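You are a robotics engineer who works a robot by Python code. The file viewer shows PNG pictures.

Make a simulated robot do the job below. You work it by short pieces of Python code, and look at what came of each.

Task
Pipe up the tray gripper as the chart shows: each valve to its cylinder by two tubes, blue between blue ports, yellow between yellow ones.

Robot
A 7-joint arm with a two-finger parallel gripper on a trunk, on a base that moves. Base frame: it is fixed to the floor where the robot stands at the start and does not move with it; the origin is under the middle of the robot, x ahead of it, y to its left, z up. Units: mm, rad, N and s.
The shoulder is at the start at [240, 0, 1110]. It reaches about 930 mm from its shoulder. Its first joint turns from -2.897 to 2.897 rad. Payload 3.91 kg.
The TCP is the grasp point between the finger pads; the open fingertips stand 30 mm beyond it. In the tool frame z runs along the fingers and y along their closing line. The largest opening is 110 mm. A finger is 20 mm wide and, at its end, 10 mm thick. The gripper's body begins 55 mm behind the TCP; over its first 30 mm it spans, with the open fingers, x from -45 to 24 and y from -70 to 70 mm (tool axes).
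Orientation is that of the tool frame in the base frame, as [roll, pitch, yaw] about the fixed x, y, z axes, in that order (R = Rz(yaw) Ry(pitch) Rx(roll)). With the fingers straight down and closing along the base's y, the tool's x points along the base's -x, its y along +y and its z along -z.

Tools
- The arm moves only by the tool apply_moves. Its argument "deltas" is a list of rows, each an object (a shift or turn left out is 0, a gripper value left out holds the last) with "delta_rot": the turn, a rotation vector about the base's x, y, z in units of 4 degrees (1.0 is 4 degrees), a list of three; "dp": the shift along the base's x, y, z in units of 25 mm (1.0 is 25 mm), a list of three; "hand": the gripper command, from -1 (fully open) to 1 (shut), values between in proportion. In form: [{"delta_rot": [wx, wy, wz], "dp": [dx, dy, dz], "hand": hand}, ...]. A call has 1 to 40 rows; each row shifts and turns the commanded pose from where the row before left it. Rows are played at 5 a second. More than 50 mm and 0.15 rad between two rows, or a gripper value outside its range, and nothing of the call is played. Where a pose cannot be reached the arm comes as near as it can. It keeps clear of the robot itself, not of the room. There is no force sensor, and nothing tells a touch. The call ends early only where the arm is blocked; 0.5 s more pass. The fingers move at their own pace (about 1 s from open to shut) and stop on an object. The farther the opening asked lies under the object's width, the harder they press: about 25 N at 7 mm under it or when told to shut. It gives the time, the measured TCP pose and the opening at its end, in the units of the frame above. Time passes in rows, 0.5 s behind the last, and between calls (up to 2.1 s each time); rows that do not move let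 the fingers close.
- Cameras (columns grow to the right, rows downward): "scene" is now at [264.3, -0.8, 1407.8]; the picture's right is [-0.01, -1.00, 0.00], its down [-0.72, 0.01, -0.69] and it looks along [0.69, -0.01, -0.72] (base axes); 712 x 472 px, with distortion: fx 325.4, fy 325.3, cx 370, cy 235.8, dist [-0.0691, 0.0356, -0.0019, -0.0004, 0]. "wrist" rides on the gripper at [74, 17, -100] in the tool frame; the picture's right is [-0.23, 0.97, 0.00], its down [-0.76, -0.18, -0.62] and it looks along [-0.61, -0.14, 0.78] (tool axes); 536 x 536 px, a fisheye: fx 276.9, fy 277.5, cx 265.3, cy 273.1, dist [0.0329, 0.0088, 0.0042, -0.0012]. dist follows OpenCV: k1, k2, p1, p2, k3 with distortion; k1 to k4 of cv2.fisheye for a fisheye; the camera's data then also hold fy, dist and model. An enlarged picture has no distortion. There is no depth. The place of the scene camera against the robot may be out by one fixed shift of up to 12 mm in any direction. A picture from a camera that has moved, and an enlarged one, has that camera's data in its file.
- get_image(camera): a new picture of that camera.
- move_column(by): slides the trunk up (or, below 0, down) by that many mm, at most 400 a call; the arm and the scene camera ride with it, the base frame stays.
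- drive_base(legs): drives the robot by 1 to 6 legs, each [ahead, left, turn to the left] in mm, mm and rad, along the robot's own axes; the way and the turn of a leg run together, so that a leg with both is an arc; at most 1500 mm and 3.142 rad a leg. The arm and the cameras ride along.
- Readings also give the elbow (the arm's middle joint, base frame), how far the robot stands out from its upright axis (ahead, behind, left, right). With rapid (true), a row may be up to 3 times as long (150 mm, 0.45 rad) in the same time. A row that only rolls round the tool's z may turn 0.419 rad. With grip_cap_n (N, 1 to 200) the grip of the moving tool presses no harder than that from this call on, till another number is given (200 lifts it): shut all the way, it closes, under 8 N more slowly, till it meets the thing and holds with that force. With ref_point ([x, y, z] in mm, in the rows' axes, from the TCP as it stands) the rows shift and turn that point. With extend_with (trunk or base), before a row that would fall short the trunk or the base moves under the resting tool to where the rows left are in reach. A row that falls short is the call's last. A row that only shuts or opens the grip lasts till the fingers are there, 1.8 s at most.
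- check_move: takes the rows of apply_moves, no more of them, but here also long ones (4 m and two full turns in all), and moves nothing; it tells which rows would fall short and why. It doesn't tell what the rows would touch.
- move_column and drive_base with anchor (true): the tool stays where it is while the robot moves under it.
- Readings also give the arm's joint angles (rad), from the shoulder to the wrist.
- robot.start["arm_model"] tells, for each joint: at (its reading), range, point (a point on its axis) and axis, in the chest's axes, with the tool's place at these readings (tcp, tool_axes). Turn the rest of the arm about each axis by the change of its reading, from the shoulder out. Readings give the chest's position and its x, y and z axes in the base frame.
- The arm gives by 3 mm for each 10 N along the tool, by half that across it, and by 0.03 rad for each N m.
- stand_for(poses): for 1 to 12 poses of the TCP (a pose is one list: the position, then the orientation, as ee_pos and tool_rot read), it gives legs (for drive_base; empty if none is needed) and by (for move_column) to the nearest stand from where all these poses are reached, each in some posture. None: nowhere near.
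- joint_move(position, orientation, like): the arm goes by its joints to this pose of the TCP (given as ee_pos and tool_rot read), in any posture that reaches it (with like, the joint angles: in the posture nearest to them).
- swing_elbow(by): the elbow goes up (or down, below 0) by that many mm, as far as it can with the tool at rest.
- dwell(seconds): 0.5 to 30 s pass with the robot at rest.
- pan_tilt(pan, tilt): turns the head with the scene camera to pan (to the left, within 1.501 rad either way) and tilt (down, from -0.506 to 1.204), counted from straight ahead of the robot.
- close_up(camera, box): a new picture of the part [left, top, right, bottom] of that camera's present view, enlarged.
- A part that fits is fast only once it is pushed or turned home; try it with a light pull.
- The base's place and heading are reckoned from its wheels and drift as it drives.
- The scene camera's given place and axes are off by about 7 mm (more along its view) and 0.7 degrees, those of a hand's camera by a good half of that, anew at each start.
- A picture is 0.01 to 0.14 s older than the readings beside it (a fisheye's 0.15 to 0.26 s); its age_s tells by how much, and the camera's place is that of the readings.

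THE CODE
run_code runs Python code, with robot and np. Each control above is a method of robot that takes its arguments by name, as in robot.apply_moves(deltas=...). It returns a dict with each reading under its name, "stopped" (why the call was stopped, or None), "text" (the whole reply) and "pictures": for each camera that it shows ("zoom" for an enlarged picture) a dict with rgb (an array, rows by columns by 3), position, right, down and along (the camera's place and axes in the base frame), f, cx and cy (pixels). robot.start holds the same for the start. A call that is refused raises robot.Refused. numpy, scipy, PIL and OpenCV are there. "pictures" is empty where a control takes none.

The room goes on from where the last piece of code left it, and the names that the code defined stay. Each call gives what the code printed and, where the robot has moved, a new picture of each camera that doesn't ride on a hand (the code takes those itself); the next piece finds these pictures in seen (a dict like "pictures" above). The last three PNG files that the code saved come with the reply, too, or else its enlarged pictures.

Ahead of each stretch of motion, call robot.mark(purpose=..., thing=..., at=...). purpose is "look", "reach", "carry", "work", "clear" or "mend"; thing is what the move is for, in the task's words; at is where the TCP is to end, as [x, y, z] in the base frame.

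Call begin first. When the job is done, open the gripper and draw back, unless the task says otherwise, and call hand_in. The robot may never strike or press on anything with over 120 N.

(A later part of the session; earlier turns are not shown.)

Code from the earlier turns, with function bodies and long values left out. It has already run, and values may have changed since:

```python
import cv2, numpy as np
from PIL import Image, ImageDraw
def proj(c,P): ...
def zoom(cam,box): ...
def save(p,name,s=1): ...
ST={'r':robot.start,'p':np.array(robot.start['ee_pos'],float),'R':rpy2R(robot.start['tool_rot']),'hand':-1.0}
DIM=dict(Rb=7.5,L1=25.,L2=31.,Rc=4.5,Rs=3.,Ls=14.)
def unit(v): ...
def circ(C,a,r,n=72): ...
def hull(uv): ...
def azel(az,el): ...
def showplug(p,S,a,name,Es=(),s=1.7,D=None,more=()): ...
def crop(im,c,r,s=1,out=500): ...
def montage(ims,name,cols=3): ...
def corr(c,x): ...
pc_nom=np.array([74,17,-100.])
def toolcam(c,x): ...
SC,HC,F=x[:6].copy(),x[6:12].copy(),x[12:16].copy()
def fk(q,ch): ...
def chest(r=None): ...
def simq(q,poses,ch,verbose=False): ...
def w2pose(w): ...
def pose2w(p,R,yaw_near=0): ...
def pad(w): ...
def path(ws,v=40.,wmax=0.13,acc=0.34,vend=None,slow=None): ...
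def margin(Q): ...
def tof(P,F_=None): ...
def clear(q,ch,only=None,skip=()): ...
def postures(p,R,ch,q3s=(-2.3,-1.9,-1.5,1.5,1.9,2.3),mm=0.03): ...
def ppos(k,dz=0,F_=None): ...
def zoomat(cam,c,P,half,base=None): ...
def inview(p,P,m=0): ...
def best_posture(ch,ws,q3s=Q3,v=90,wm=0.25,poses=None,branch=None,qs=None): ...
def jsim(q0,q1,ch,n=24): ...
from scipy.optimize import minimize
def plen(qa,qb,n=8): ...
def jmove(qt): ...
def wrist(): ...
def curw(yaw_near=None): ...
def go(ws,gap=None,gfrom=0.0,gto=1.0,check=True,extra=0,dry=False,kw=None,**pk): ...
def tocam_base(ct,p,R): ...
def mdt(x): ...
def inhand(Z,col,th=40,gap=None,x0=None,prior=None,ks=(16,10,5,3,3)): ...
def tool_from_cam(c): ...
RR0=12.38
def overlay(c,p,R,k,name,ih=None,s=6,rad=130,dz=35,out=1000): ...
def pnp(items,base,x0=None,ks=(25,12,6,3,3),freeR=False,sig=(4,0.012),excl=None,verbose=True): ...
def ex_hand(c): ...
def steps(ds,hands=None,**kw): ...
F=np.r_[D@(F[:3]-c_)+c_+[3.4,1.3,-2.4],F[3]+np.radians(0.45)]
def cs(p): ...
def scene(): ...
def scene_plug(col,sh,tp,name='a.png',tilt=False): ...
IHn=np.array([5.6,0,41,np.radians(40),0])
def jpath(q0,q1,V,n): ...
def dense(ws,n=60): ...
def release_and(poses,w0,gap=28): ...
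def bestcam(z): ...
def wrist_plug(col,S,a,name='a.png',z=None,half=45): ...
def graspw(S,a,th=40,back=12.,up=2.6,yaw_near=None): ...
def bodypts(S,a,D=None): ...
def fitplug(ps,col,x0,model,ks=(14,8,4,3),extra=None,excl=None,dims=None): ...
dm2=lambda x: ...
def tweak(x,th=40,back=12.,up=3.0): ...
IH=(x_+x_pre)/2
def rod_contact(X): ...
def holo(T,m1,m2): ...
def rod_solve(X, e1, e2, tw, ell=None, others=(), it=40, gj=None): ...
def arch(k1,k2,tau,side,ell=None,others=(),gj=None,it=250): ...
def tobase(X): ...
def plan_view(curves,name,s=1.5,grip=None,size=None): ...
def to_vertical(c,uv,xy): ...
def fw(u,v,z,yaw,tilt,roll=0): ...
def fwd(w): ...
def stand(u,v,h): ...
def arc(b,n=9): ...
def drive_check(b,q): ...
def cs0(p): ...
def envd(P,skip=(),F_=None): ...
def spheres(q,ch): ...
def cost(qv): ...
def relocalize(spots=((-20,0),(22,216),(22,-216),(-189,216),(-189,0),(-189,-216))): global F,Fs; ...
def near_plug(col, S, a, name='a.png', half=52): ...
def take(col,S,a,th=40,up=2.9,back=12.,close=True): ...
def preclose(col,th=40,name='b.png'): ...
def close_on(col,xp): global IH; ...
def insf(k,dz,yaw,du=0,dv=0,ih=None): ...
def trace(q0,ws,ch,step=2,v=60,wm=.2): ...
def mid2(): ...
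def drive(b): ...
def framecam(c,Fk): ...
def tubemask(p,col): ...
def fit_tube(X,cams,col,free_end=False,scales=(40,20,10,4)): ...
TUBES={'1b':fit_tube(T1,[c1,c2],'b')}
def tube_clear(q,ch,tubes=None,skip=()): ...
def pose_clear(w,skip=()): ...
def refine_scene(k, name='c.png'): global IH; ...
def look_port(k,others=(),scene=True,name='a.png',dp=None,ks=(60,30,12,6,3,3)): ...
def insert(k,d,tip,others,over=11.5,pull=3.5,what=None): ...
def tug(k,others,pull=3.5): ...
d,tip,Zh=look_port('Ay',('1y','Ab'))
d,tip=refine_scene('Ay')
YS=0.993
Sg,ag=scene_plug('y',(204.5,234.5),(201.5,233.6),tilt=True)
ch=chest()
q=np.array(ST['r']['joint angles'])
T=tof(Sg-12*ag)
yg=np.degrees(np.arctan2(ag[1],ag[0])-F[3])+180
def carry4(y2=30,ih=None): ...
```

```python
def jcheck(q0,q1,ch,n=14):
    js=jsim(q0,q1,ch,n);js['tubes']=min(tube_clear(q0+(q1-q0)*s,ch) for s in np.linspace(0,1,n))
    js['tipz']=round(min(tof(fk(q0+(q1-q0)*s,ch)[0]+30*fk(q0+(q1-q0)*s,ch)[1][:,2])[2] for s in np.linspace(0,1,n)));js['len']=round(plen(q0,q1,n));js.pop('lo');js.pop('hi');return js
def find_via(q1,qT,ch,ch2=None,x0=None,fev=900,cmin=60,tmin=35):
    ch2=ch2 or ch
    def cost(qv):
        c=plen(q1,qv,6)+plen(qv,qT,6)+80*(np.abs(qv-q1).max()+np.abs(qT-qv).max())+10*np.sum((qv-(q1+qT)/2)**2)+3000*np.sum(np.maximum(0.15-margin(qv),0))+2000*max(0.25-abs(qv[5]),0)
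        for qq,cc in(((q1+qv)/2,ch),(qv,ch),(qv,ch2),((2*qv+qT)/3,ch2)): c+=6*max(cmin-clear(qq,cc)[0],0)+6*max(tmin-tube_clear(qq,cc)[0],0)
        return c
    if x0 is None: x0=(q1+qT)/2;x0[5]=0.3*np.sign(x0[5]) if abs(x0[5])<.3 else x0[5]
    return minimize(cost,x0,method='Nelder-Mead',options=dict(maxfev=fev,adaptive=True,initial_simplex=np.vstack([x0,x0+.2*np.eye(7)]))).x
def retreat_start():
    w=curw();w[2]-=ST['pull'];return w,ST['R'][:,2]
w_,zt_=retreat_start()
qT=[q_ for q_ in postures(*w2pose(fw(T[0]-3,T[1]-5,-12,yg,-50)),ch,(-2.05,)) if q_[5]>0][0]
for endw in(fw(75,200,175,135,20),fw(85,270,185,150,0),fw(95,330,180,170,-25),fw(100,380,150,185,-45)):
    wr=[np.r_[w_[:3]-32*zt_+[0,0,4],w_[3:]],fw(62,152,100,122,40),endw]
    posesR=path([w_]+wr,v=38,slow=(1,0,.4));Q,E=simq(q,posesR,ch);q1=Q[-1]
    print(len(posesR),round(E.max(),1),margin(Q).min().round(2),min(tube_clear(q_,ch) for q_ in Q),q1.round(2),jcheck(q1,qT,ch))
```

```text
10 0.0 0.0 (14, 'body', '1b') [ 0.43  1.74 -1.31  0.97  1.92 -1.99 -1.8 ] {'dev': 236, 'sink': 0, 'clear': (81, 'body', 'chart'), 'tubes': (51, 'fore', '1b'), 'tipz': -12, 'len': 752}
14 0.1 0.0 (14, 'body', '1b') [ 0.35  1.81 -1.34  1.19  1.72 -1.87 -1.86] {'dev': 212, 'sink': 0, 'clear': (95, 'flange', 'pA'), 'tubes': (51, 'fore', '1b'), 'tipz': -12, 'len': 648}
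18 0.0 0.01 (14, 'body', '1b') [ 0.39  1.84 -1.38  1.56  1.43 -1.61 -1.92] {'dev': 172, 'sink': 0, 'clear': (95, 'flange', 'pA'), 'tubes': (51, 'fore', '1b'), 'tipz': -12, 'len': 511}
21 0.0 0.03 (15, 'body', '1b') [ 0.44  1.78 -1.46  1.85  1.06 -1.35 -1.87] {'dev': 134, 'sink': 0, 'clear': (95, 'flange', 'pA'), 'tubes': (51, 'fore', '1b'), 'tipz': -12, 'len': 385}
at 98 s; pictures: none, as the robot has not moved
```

```python
import inspect
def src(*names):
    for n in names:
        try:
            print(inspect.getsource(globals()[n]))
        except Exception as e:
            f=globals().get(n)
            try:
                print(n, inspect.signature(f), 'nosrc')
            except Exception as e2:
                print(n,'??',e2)
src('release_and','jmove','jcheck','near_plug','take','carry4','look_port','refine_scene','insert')
print(ST.keys())
```

```text
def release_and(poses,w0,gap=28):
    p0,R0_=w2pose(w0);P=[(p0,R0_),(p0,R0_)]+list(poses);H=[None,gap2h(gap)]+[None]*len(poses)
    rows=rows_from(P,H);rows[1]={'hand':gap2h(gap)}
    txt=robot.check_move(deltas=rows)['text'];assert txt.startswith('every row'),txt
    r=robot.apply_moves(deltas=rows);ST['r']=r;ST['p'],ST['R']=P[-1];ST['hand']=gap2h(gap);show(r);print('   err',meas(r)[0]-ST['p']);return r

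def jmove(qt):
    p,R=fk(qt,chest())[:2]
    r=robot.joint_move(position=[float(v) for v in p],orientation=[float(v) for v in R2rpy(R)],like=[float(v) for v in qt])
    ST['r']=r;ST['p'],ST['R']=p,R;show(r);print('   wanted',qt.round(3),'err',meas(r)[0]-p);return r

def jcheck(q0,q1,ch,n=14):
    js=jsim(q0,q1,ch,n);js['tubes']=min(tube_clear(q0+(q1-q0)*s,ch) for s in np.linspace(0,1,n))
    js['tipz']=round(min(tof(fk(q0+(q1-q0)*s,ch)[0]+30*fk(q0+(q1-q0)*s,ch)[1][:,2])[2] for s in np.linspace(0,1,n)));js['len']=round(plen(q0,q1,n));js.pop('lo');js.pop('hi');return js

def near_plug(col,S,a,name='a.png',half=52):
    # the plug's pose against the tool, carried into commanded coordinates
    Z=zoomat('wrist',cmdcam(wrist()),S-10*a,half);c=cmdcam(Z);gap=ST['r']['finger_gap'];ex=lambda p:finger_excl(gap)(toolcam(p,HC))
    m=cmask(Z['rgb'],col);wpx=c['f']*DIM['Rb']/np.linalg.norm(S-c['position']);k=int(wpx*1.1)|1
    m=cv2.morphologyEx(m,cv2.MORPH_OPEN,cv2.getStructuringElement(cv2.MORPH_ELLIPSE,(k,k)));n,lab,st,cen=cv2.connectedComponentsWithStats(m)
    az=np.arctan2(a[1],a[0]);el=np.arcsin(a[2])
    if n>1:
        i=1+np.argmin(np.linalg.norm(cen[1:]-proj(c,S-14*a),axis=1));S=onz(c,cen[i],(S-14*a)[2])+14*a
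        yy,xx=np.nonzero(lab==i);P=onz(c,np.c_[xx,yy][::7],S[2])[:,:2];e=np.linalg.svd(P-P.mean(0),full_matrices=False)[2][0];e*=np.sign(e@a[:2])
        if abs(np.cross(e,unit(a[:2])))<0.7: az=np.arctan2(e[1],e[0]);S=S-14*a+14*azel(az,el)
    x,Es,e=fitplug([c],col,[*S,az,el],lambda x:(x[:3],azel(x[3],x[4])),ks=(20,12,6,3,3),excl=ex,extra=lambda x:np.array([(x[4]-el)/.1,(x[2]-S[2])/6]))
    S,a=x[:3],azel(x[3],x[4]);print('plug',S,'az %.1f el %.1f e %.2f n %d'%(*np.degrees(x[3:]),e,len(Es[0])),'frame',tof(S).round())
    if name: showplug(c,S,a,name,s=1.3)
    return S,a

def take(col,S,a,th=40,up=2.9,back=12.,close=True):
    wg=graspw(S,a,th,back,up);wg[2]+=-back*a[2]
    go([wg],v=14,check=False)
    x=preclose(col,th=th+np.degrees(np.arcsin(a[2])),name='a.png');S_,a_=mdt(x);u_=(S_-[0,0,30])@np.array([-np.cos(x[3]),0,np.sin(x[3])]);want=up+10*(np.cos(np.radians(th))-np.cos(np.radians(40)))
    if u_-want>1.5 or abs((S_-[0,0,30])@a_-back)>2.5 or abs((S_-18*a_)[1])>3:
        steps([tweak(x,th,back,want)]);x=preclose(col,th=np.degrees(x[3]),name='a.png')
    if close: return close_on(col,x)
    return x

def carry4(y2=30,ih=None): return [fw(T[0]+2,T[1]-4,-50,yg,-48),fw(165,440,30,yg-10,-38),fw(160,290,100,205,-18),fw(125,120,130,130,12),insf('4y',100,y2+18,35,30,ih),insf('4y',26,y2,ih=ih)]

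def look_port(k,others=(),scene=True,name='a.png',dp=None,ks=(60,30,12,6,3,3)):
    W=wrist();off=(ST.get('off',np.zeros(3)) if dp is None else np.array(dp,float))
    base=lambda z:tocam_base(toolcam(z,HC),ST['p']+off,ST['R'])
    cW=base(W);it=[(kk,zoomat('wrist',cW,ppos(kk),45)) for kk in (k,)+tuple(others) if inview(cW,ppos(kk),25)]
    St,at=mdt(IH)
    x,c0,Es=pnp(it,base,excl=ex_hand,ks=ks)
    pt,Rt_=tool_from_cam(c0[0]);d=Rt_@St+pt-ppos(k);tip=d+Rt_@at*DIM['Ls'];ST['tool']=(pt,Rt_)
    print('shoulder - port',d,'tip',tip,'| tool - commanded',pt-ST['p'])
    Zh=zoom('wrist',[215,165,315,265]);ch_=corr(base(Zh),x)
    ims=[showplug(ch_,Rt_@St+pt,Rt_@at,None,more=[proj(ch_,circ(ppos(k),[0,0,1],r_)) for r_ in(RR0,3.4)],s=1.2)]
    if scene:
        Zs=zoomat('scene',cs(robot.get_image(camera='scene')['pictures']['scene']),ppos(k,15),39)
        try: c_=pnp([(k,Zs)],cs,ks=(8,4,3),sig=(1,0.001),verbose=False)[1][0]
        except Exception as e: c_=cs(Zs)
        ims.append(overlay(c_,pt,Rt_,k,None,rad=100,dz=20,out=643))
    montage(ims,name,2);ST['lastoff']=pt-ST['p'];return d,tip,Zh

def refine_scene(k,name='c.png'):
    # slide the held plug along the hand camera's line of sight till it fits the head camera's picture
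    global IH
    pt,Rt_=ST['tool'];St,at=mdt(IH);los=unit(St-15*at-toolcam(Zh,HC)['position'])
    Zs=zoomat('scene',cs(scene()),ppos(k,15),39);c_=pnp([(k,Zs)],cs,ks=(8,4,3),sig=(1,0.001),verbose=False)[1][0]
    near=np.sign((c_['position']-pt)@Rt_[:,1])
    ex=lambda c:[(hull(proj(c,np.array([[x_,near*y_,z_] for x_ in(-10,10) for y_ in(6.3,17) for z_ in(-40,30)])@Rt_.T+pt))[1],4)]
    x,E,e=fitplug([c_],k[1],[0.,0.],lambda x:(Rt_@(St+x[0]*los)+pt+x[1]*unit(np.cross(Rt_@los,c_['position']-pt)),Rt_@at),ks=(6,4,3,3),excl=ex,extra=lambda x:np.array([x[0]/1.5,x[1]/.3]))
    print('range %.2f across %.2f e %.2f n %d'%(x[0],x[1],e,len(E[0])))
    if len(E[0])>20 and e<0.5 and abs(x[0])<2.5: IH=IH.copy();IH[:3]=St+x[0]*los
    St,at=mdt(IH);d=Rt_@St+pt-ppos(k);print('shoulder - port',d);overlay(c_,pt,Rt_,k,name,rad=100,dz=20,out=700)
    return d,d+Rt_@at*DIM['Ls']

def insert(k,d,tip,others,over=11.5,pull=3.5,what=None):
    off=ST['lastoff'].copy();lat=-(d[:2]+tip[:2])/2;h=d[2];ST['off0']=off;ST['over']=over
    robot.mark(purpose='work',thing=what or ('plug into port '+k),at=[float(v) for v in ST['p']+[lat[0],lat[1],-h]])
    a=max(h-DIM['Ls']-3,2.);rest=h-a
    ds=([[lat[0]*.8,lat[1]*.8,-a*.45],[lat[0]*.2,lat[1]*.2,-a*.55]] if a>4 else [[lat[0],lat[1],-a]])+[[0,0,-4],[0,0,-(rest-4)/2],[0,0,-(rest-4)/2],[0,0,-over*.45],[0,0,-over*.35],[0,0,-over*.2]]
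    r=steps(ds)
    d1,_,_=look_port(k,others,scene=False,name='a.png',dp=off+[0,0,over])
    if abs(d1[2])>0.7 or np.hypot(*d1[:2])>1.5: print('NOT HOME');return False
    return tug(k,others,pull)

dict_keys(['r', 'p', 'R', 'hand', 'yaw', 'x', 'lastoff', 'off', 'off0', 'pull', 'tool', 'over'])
at 98 s; pictures: none, as the robot has not moved
```

```python
S_=scene();Image.fromarray(S_['rgb']).resize((1424,944),Image.LANCZOS).save('a.png')
print(len(posesR),[fwd(pose2w(*p,ST['yaw'])).round().astype(int).tolist() for p in posesR[::3]],qT)
Q,E=simq(ST['r']['joint angles'],posesR,chest());print(Q[-1].round(2),jcheck(Q[-1],qT,chest()))
print(fwd(pose2w(*fk(qT,chest())[:2],yg)))
```

```text
21 [[24, 172, 19, 120, 45, 1], [44, 155, 62, 120, 44, 0], [68, 161, 120, 128, 29, 0], [77, 200, 137, 141, 11, 0], [84, 251, 145, 154, -7, 0], [91, 307, 149, 168, -24, 0], [98, 364, 150, 181, -40, 0]] [ 0.239  1.804 -2.05   1.472 -0.976  0.274 -0.342]
[ 0.44  1.78 -1.46  1.85  1.06 -1.35 -1.87] {'dev': 134, 'sink': 0, 'clear': (95, 'flange', 'pA'), 'tubes': (51, 'fore', '1b'), 'tipz': -12, 'len': 385}
[129.8 504.6 -12.1 241.4 -50.   -0. ]
at 98 s; pictures: a.png
```

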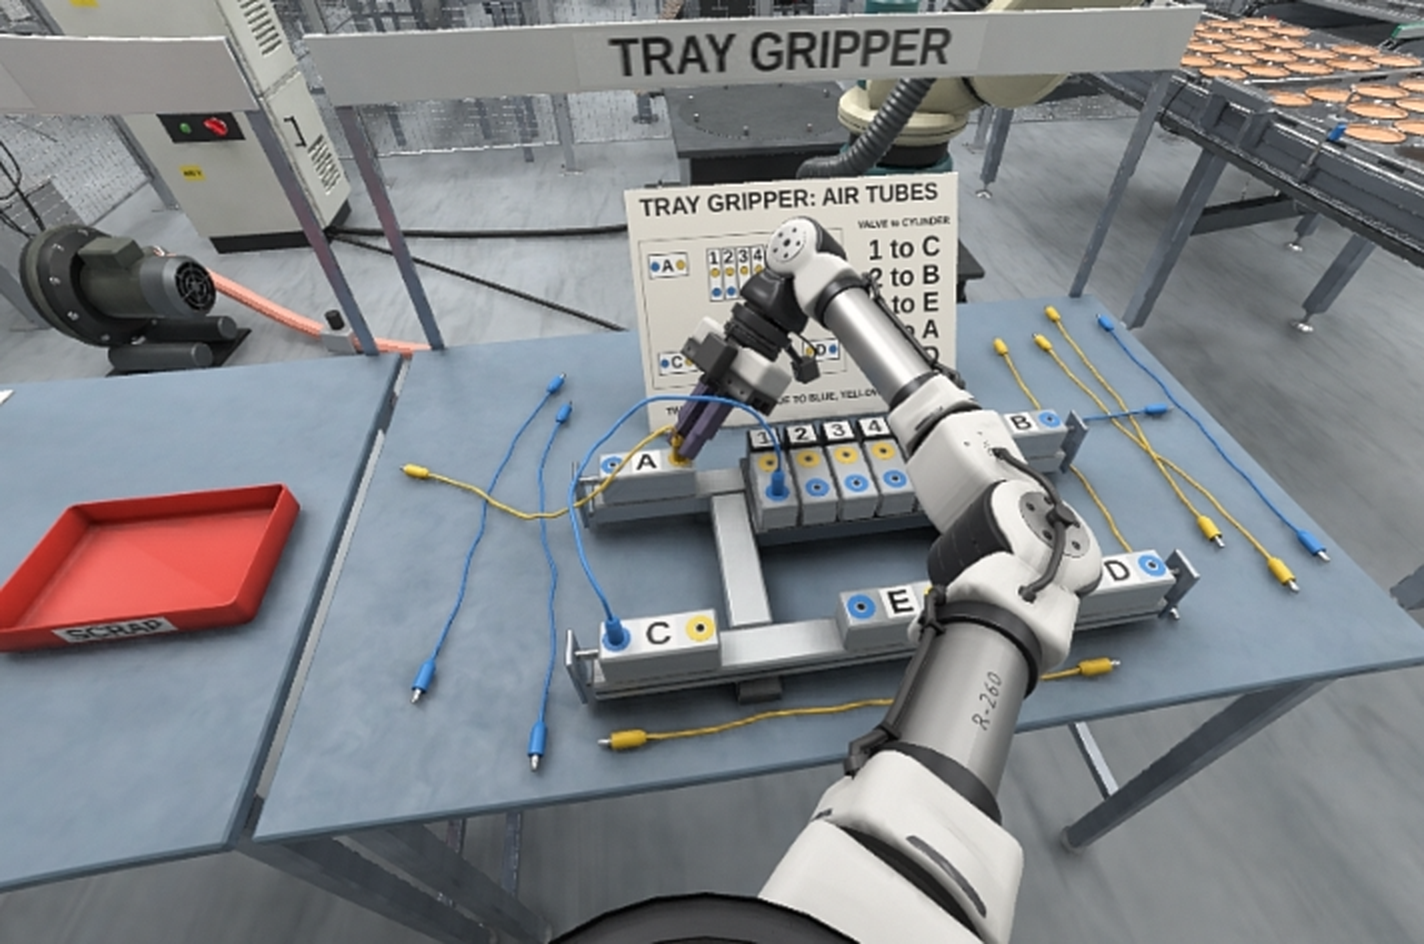

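```python
robot.mark(purpose='clear',thing='yellow plug in cylinder A',at=[float(v) for v in posesR[-1][0]])
r=release_and(posesR,w_,gap=28)
q=np.array(r['joint angles']);print(jcheck(q,qT,chest()))
S_=scene();Image.fromarray(S_['rgb']).resize((1424,944),Image.LANCZOS).save('a.png')
```

```text
t 103.3 pos [926.1, 348.0, 1111.7] rot [-3.137, -0.787, 0.198] gap 27.7 q [0.452, 1.855, -1.517, 1.854, 1.105, -1.278, -1.829] elbow [683.7, -28.8, 1255.3] chest [261.3, 97.0, 1153.4] stopped None
   err [-1.36  -0.233  0.383]
{'dev': 131, 'sink': 0, 'clear': (93, 'flange', 'pA'), 'tubes': (49, 'fore', '1b'), 'tipz': -13, 'len': 378}
at 103 s; pictures: scene, a.png
```

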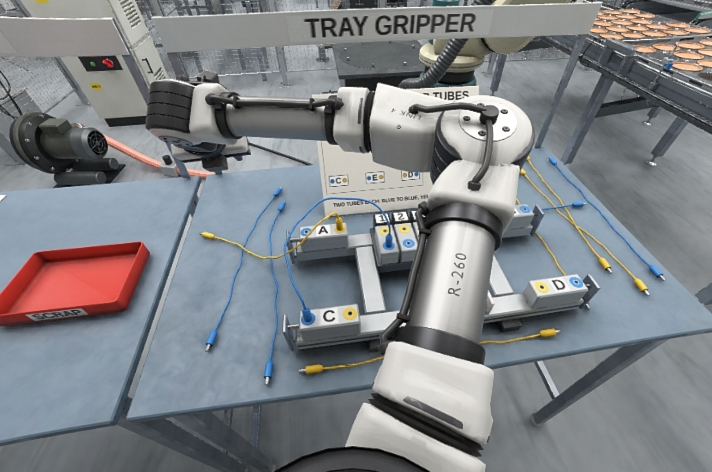

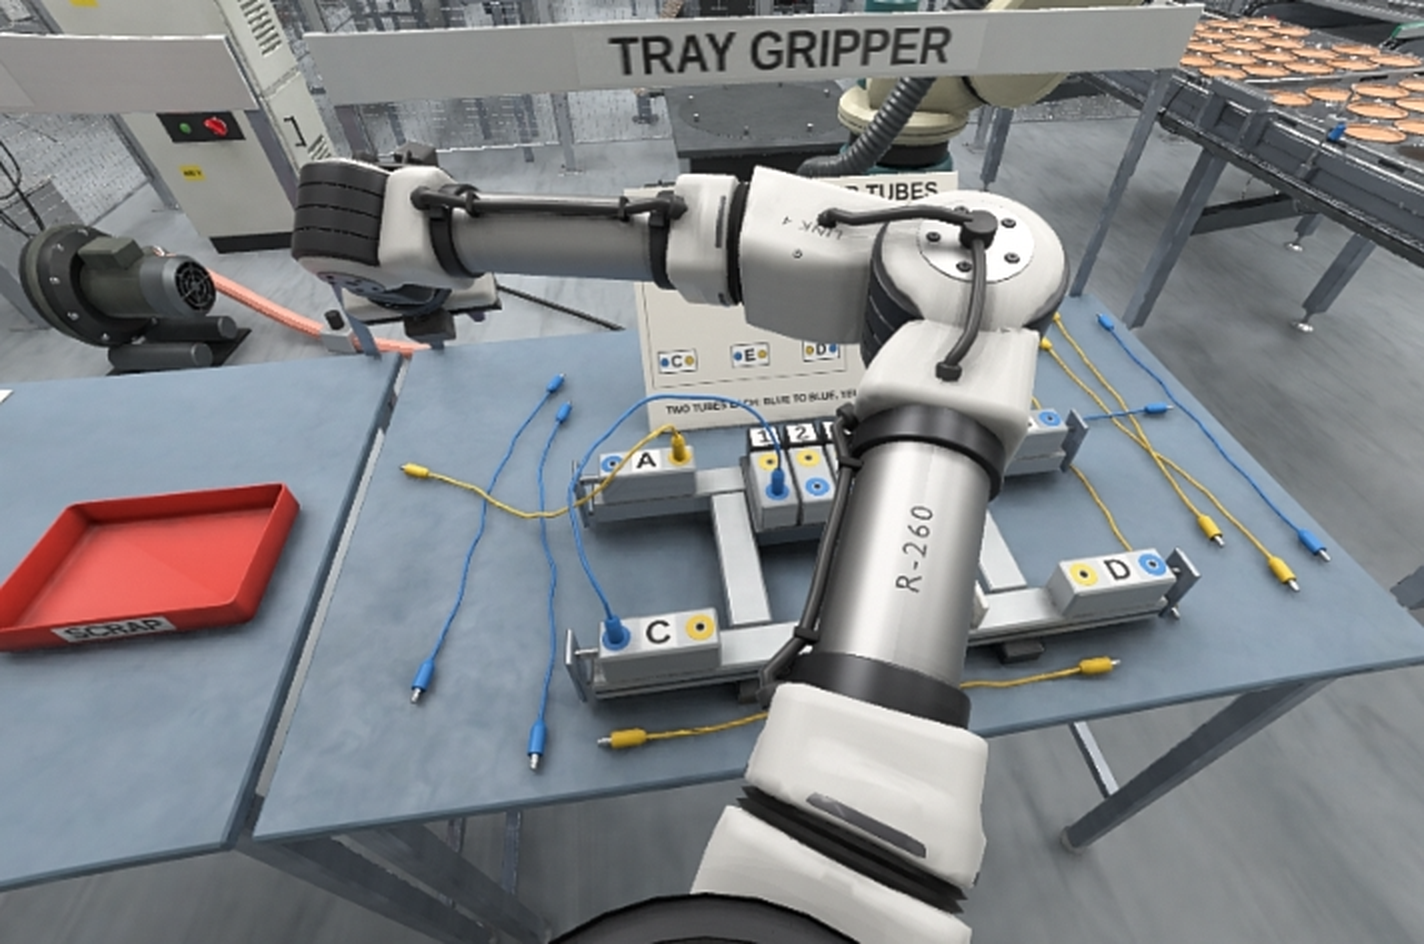

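```python
S2,a2=scene_plug('y',(203,235),(199,233.5),name='c.png');print(S2-Sg)
robot.mark(purpose='reach',thing='free plug of the yellow tube from cylinder A',at=[float(v) for v in w2pose(graspw(Sg,ag,40,yaw_near=250))[0]])
r=jmove(qT);ST['yaw']=yg+np.degrees(F[3])
Sg,ag=near_plug('y',Sg,ag)
```

```text
plug [970.814 497.174 853.604] az 69.4 el 0.0 e 0.49 frame [139. 521. -86.]
[0.393 0.975 0.   ]
t 106.6 pos [953.5, 456.0, 945.7] rot [3.134, -0.874, 1.189] gap 27.7 q [0.239, 1.813, -2.065, 1.478, -0.956, 0.258, -0.354] elbow [711.7, 36.1, 1226.1] chest [261.6, 98.4, 1155.1] stopped None
   wanted [ 0.239  1.804 -2.05   1.472 -0.976  0.274 -0.342] err [-0.987 -0.667 -0.728]
plug [964.735 496.812 852.92 ] az 70.5 el 1.0 e 0.18 n 220 frame [133. 521. -87.]
at 107 s; pictures: scene, c.png, a.png
```

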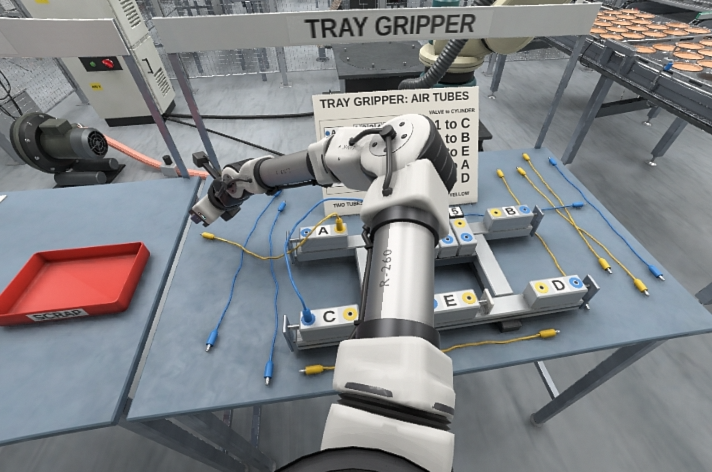

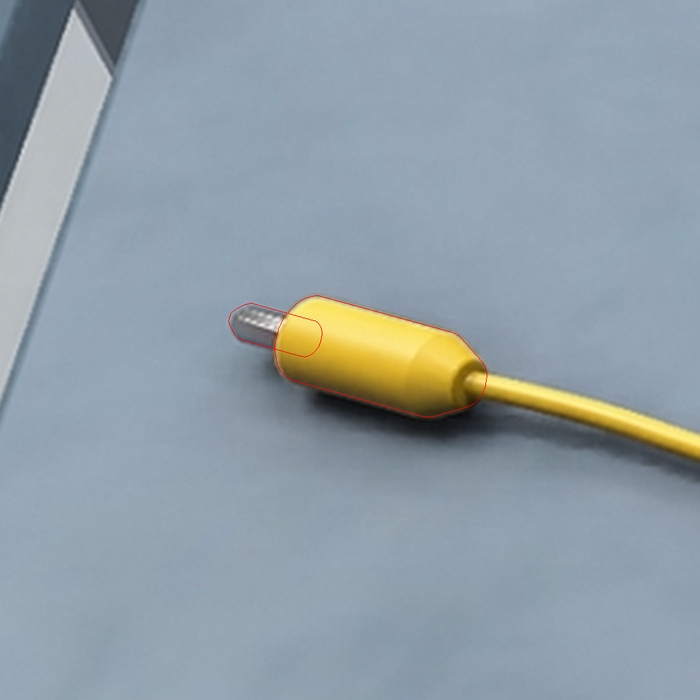

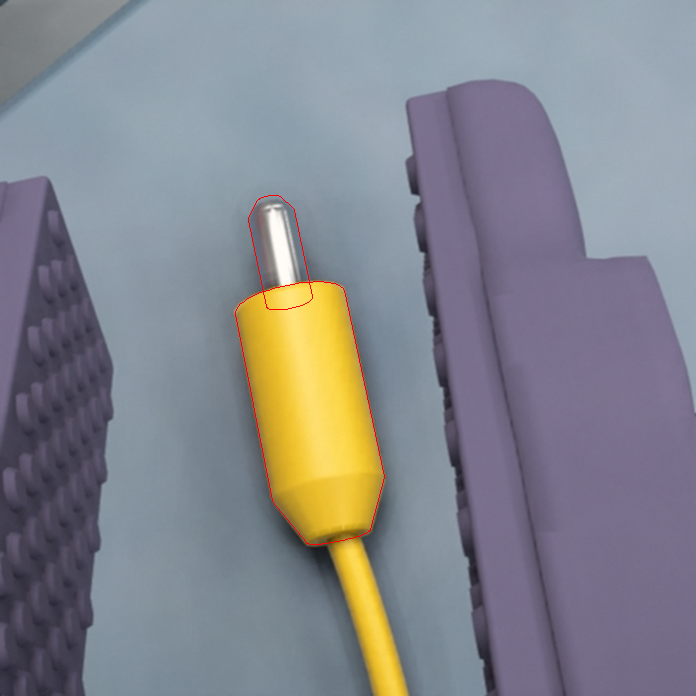

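```python
_fitplug0=fitplug
def fitplug(ps,col,x0,model,ks=(14,8,4,3),extra=None,excl=None,dims=None):
    if dims is None and col=='y' and ps[0]['f']>0 and ps[0]['rgb'].shape[0]==ps[0]['rgb'].shape[1]:   # hand camera only
        Dy={k:(v*YS if k in('Rb','L1','L2','Rc') else v) for k,v in DIM.items()};dims=lambda x:Dy
    return _fitplug0(ps,col,x0,model,ks=ks,extra=extra,excl=excl,dims=dims)
Sg,ag=near_plug('y',Sg,ag,name=None);ag=azel(np.arctan2(ag[1],ag[0]),0)
x=take('y',Sg,ag,th=40)
```

```text
plug [964.713 496.264 854.535] az 70.5 el 1.1 e 0.17 n 220 frame [133. 521. -86.]
t 108.6 pos [953.1, 463.6, 877.3] rot [3.139, -0.875, 1.23] gap 27.7 q [0.216, 1.635, -2.049, 1.382, -0.997, 0.267, -0.485] elbow [719.9, 41.2, 1161.0] chest [261.6, 98.3, 1155.1] stopped None
   err [0.068 0.31  0.581] [ 0.094 -0.135 -0.134]
in hand: shoulder [ 3.363  0.789 42.229] angle 42.61 side 0.30 | tips 11.3 behind shoulder, axis 5.8 below tips, y at grip 0.69 e 0.32 302
t 108.9 pos [953.1, 463.5, 876.8] rot [3.14, -0.879, 1.23] gap 27.7 q [0.218, 1.63, -2.047, 1.381, -0.997, 0.265, -0.489] elbow [717.8, 41.0, 1160.5] chest [261.3, 98.2, 1155.2] stopped None
   err [-0.389  0.997  3.015] [ 0.323 -0.176 -0.09 ]
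in hand: shoulder [ 4.563  0.003 41.356] angle 43.74 side 0.40 | tips 11.4 behind shoulder, axis 4.6 below tips, y at grip -0.12 e 0.32 302
t 109.8 pos [952.6, 462.0, 878.5] rot [-3.138, -0.876, 1.227] gap 12.1 q [0.222, 1.625, -2.04, 1.381, -0.995, 0.274, -0.496] elbow [717.3, 41.3, 1158.5] chest [260.2, 99.0, 1155.4] stopped None
in hand: shoulder [ 5.323 -0.44  41.225] angle 43.29 side -0.32 | tips 11.8 behind shoulder, axis 3.8 below tips, y at grip -0.34 e 0.63 165
at 110 s; pictures: scene, a.png, b.png
```

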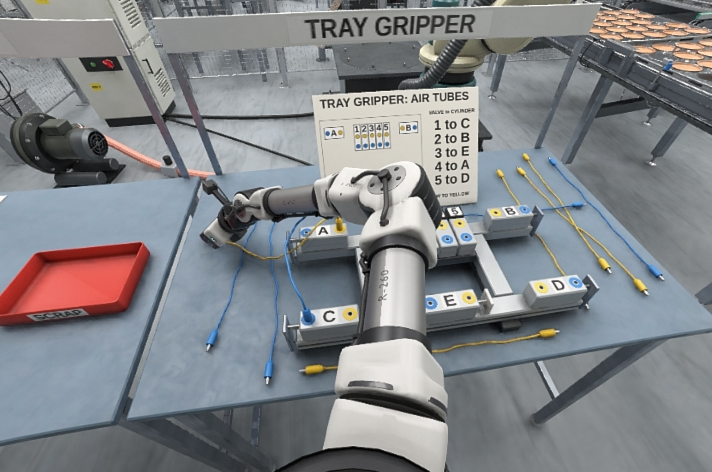

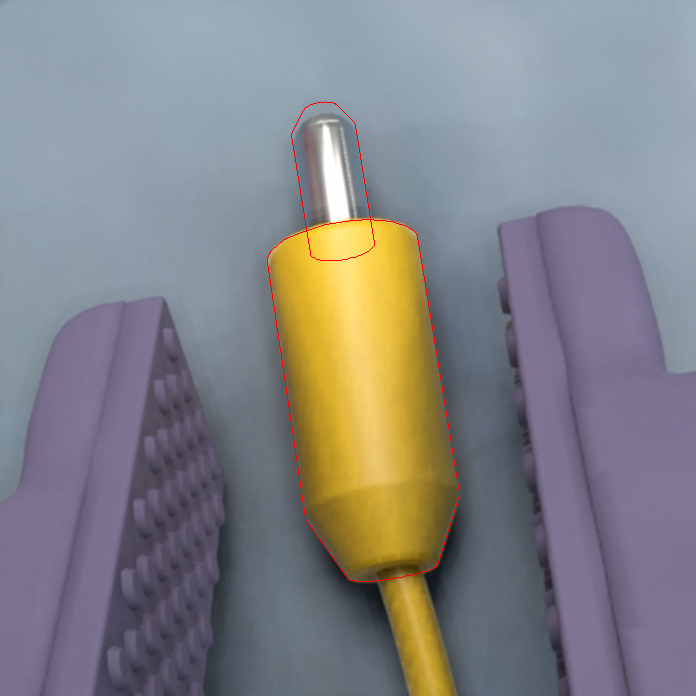

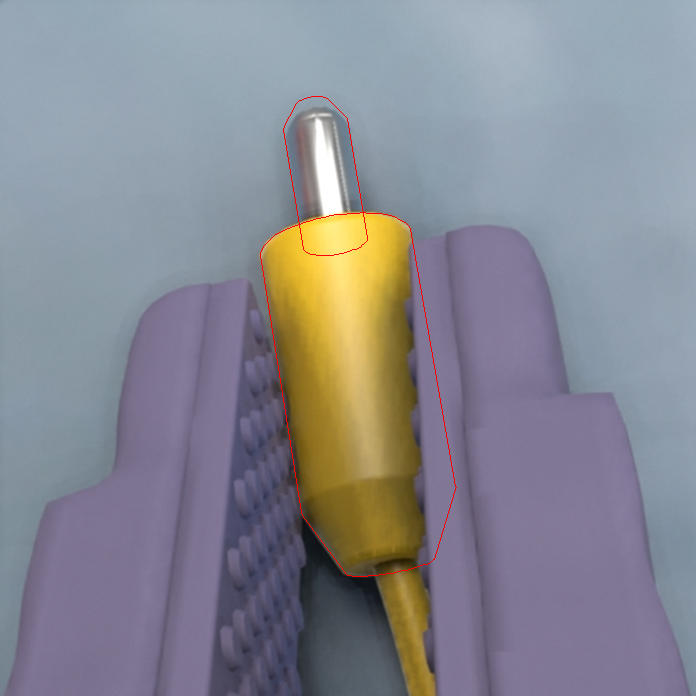

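```python
T=fwd(curw())[:2];yg=fwd(curw())[3];print(fwd(curw()))
for y2 in (25,35,45):
    Q,P=go(carry4(y2),v=36,slow=(0,1,.4),dry=True);print(y2,min(tube_clear(q_,chest()) for q_ in Q),Q[-1].round(2))
print(TUBES['1b'][::3].round())
```

```text
[127.9 509.3 -85.6 243.9 -50.    0. ]
rows 39 | sim err 0.0 marg [1.51 0.01 0.26 0.66 1.87 0.38 0.85] clear 43 ('wrist', 'pA') | every row is in reach
25 (-2, 'fore', '1b') [ 1.35  2.15 -2.08  1.9  -0.31  0.33  2.15]
rows 38 | sim err 0.0 marg [1.55 0.01 0.26 0.71 1.87 0.37 1.18] clear 43 ('wrist', 'pA') | every row is in reach
35 (-2, 'fore', '1b') [ 1.31  2.14 -2.13  1.8  -0.1   0.5   1.83]
rows 37 | sim err 0.0 marg [1.61 0.   0.25 0.7  1.87 0.36 1.37] clear 42 ('wrist', 'pA') | every row is in reach
45 (-2, 'fore', '1b') [ 1.25  2.12 -2.17  1.69 -0.04  0.68  1.64]
[[-189.  252.   30.]
 [-155.  269.   68.]
 [ -98.  278.   72.]
 [ -44.  262.   81.]
 [  -7.  221.   97.]
 [   1.  165.   99.]
 [ -17.  111.   93.]
 [ -40.   85.   49.]]
at 110 s; pictures: scene
```

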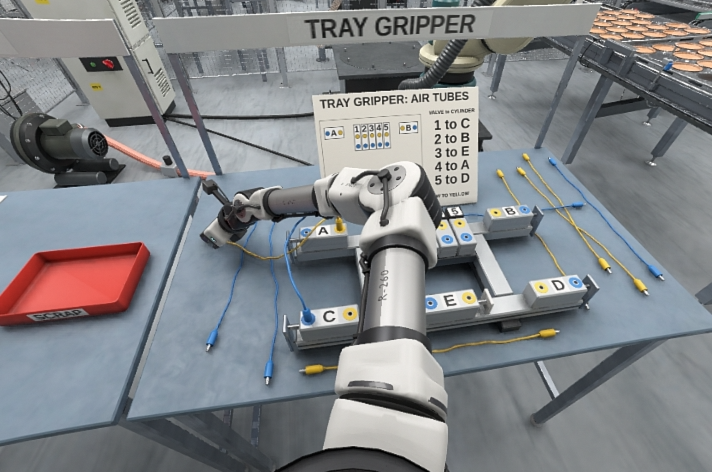

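```python
Q,P=go(carry4(35),v=36,slow=(0,1,.4),dry=True)
for i in range(0,len(P),2): print(fwd(pose2w(*P[i],140)).round().astype(int),Q[i].round(2),tube_clear(Q[i],chest()),tof(fk(Q[i],chest())[2][3]).round())
print([j['range'] for j in robot.start['arm_model']['joints']] if 'joints' in robot.start['arm_model'] else robot.start['arm_model'].keys())
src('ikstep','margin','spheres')
```

```text
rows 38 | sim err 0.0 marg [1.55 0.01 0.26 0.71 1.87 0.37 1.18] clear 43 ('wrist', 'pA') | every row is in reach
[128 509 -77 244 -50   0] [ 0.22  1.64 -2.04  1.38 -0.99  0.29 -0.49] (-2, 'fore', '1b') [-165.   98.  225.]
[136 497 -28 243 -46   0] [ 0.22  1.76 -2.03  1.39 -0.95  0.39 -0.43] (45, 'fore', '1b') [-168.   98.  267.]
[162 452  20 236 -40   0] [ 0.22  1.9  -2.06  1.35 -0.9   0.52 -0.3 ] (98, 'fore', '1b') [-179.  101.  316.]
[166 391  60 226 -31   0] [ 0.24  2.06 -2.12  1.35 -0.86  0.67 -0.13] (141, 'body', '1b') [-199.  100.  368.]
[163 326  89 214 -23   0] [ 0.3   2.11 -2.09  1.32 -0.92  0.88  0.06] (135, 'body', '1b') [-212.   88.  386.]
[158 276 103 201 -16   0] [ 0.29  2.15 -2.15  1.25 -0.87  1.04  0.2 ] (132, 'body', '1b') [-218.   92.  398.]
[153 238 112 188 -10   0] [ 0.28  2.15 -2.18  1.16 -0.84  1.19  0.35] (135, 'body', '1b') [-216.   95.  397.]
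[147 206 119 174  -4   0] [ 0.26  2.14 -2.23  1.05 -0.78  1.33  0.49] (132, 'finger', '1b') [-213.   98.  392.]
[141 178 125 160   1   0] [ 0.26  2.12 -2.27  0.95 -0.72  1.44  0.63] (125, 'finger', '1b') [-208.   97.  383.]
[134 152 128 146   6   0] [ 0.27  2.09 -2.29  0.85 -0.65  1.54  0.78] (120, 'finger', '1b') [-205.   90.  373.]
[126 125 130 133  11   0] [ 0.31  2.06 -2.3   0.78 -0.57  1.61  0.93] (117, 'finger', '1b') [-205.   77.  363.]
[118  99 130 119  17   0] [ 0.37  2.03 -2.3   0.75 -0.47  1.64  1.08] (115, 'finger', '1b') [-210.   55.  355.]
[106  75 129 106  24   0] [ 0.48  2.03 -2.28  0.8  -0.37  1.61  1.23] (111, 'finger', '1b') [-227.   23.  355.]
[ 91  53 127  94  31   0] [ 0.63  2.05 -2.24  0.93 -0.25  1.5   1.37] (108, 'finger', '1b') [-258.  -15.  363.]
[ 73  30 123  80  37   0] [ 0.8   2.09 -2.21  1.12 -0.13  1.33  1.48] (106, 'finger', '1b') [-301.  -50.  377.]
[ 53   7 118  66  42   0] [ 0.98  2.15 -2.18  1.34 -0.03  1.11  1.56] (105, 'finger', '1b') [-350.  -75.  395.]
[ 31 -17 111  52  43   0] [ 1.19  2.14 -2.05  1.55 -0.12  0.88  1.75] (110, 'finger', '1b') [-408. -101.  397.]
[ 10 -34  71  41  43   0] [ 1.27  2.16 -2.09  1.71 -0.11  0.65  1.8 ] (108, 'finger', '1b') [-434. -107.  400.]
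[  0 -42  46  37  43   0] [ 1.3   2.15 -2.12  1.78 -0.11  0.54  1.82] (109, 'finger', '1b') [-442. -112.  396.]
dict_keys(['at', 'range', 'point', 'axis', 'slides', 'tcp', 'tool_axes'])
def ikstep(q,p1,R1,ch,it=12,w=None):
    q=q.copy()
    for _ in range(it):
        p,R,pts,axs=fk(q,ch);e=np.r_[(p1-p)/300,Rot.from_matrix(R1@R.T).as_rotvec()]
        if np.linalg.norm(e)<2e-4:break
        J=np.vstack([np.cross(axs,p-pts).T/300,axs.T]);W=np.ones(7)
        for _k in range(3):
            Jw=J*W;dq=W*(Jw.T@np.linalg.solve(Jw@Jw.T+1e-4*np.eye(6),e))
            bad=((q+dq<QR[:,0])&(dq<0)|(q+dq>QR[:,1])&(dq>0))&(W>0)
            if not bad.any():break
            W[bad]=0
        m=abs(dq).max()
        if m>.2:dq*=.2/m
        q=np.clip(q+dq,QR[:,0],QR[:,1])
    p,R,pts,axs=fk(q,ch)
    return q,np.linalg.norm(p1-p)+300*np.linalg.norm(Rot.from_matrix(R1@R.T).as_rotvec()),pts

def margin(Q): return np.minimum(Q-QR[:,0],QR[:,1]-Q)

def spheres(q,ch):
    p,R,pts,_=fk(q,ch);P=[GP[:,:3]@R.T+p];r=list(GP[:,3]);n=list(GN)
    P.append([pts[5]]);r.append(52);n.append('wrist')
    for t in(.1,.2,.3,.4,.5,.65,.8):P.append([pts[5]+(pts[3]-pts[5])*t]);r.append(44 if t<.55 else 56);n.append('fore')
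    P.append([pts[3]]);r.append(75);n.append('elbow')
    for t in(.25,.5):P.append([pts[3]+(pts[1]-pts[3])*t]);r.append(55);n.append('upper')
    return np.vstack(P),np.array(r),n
at 110 s; pictures: scene
```

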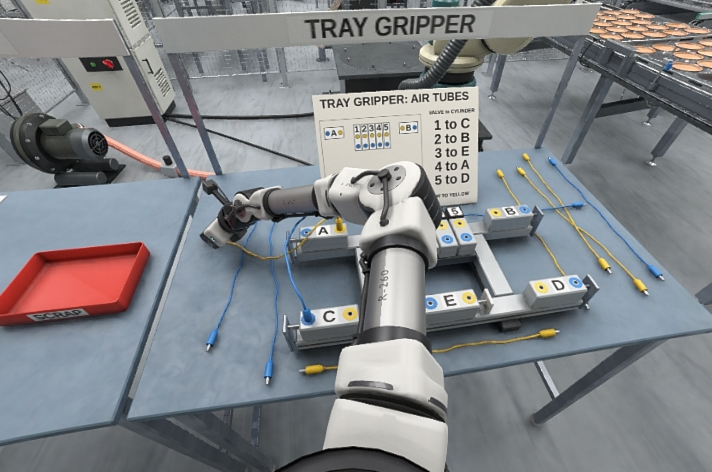

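```python
ws=carry4(35)
robot.mark(purpose='carry',thing='yellow tube plug to valve 4 yellow port',at=[float(v) for v in w2pose(pad(ws[-1]))[0]])
r=go(ws,v=36,slow=(0,1,.4))
Zh=zoom('wrist',[210,180,320,290]);x,E,c=inhand(Zh,'y',x0=IH,ks=(8,4,3,3),prior=lambda x:np.array([(x[3]-IH[3])/np.radians(2),(np.linalg.norm(x[:3]-pc_nom)-np.linalg.norm(IH[:3]-pc_nom))/.5]));showplug(c,*mdt(x),'b.png',s=1.3)
d,tip,Zh=look_port('4y',('3y','5y','4b','5b','3b'))
```

```text
rows 38 | sim err 0.0 marg [1.55 0.01 0.26 0.71 1.87 0.37 1.18] clear 43 ('wrist', 'pA') | every row is in reach
t 117.9 pos [878.3, -93.7, 1002.2] rot [3.136, 0.757, -2.42] gap 12.1 q [1.429, 1.934, -1.881, 1.808, -0.653, 0.597, 2.251] elbow [434.6, -237.1, 1271.9] chest [260.7, 99.0, 1152.0] stopped None
   err [-0.593  0.655  2.438] [-0.012 -0.119 -0.02 ]
in hand: shoulder [ 5.424 -0.613 40.895] angle 42.72 side -0.68 | tips 11.7 behind shoulder, axis 3.4 below tips, y at grip -0.40 e 0.26 88
pnp [ 4.374 -0.281 -4.646  0.001 -0.007  0.003] [('4y', 111, 0.55), ('3y', 110, 0.61), ('5y', 110, 0.45), ('4b', 111, 0.46), ('5b', 110, 0.52), ('3b', 110, 0.49)]
shoulder - port [-5.811  0.395 26.814] tip [-5.857  0.405 13.321] | tool - commanded [-5.803  0.494  0.831]
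at 118 s; pictures: scene, b.png, a.png
```

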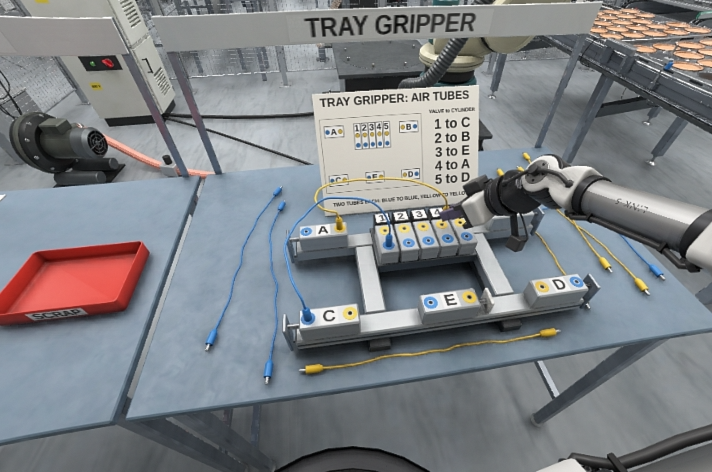

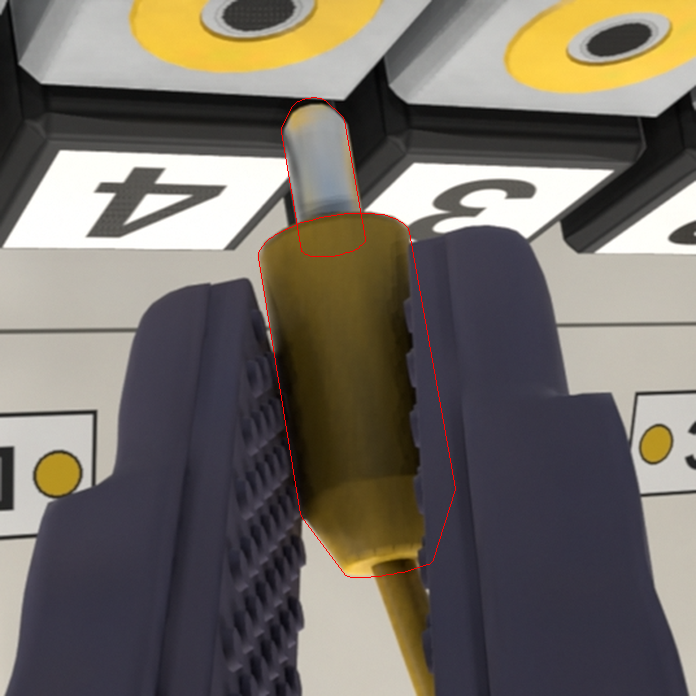

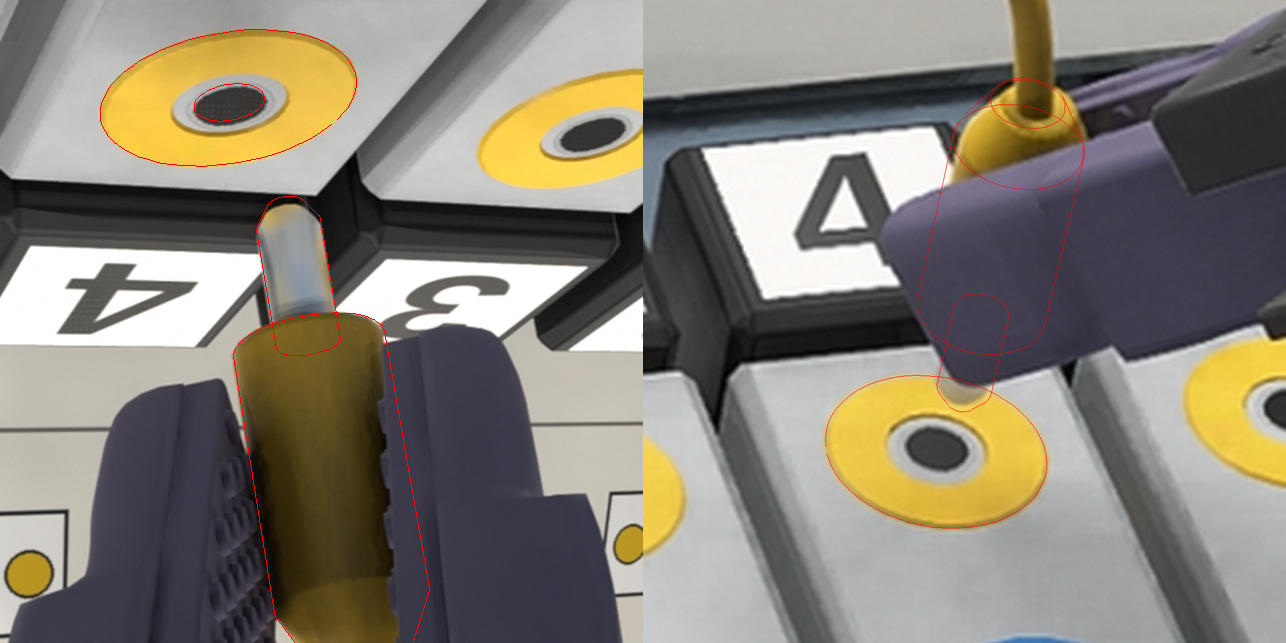

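```python
d,tip=refine_scene('4y')
ok=insert('4y',d,tip,('3y','5y','4b','5b','3b'),over=12,what='yellow tube plug into valve 4 yellow port')
```

```text
range -1.11 across 0.05 e 0.19 n 24
shoulder - port [-6.698 -0.214 27.105]
t 120.1 pos [884.2, -94.6, 971.5] rot [3.14, 0.77, -2.412] gap 12.8 q [1.398, 1.876, -1.93, 1.778, -0.674, 0.559, 2.215] elbow [447.7, -239.6, 1248.8] chest [259.0, 99.9, 1152.8] stopped None
   err [-1.414 -0.454 10.843] [ 0.359 -0.786  0.279]
pnp [-0.669 -5.143 -0.803 -0.008 -0.003  0.002] [('4y', 0, None), ('3y', 111, 0.93), ('5y', 110, 1.11), ('4b', 110, 0.69), ('5b', 110, 0.61), ('3b', 110, 0.83)]
shoulder - port [-0.735 -0.845 -3.843] tip [ -0.661  -0.77  -17.337] | tool - commanded [-6.82  -0.55   8.756]
NOT HOME
at 120 s; pictures: scene, c.png, a.png
```

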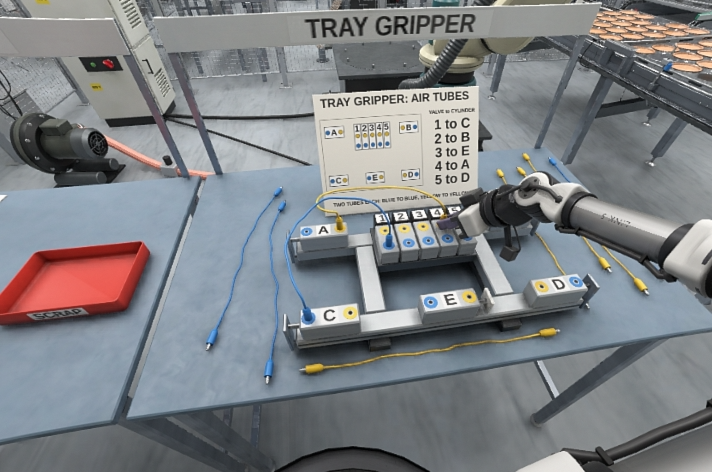

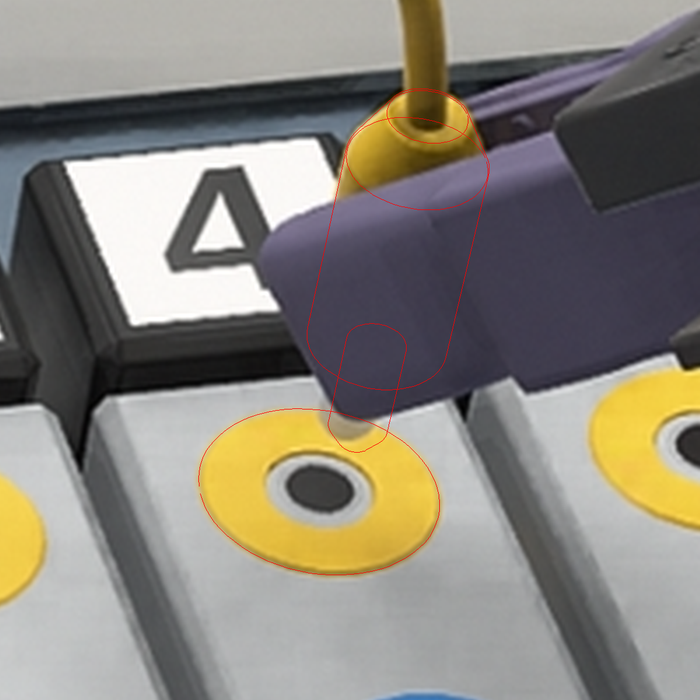

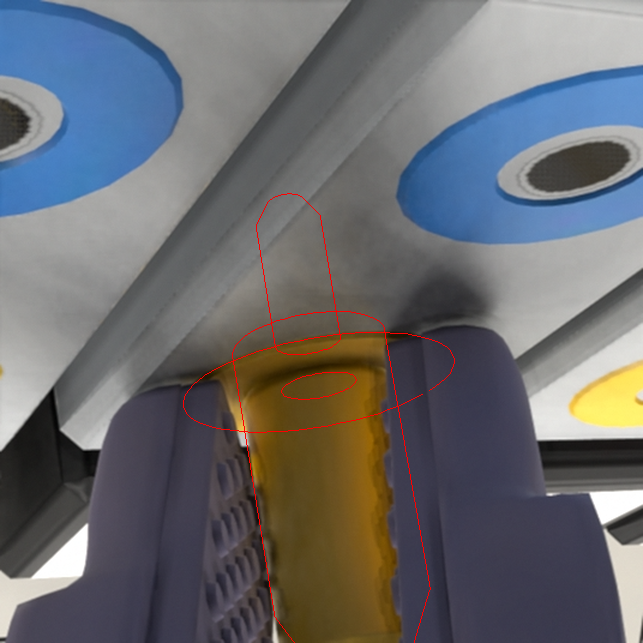

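```python
pt,Rt_=ST['tool']
Z=zoom('wrist',[225,205,305,285]);c=tocam_base(toolcam(Z,HC),pt,Rt_)
P0=ppos('4y');dn=np.array([0,0,-1.])
im=Z['rgb'].astype(float);im=(255*(im/255)**0.6).astype(np.uint8);c2=dict(c);c2['rgb']=im
showplug(c2,P0,dn,'a.png',more=[proj(c,circ(P0,[0,0,1],RR0)),proj(c,circ(P0+[0,0,3],[0,0,1],DIM['Rb']))],s=1.6)
Image.fromarray(im).resize((860,860),Image.LANCZOS).save('b.png')
Zs=zoomat('scene',cs(scene()),ppos('4y',15),39);c_=pnp([('3y',Zs),('4b',Zs)],cs,ks=(8,4,3),sig=(1,0.001),verbose=True)[1][0]
crop(showplug(c_,P0,dn,None,s=4),proj(c_,P0+[0,0,15]),120,4,800).save('c.png')
print(Rt_.T@(P0-pt),Rt_.T@dn)
```

```text
pnp [-0.149  0.026 -0.313  0.    -0.    -0.   ] [('3y', 93, 0.07), ('4b', 98, 0.13)]
[ 2.446 -0.139 38.274] [ 0.691 -0.006  0.722]
at 120 s; pictures: a.png, b.png, c.png
```

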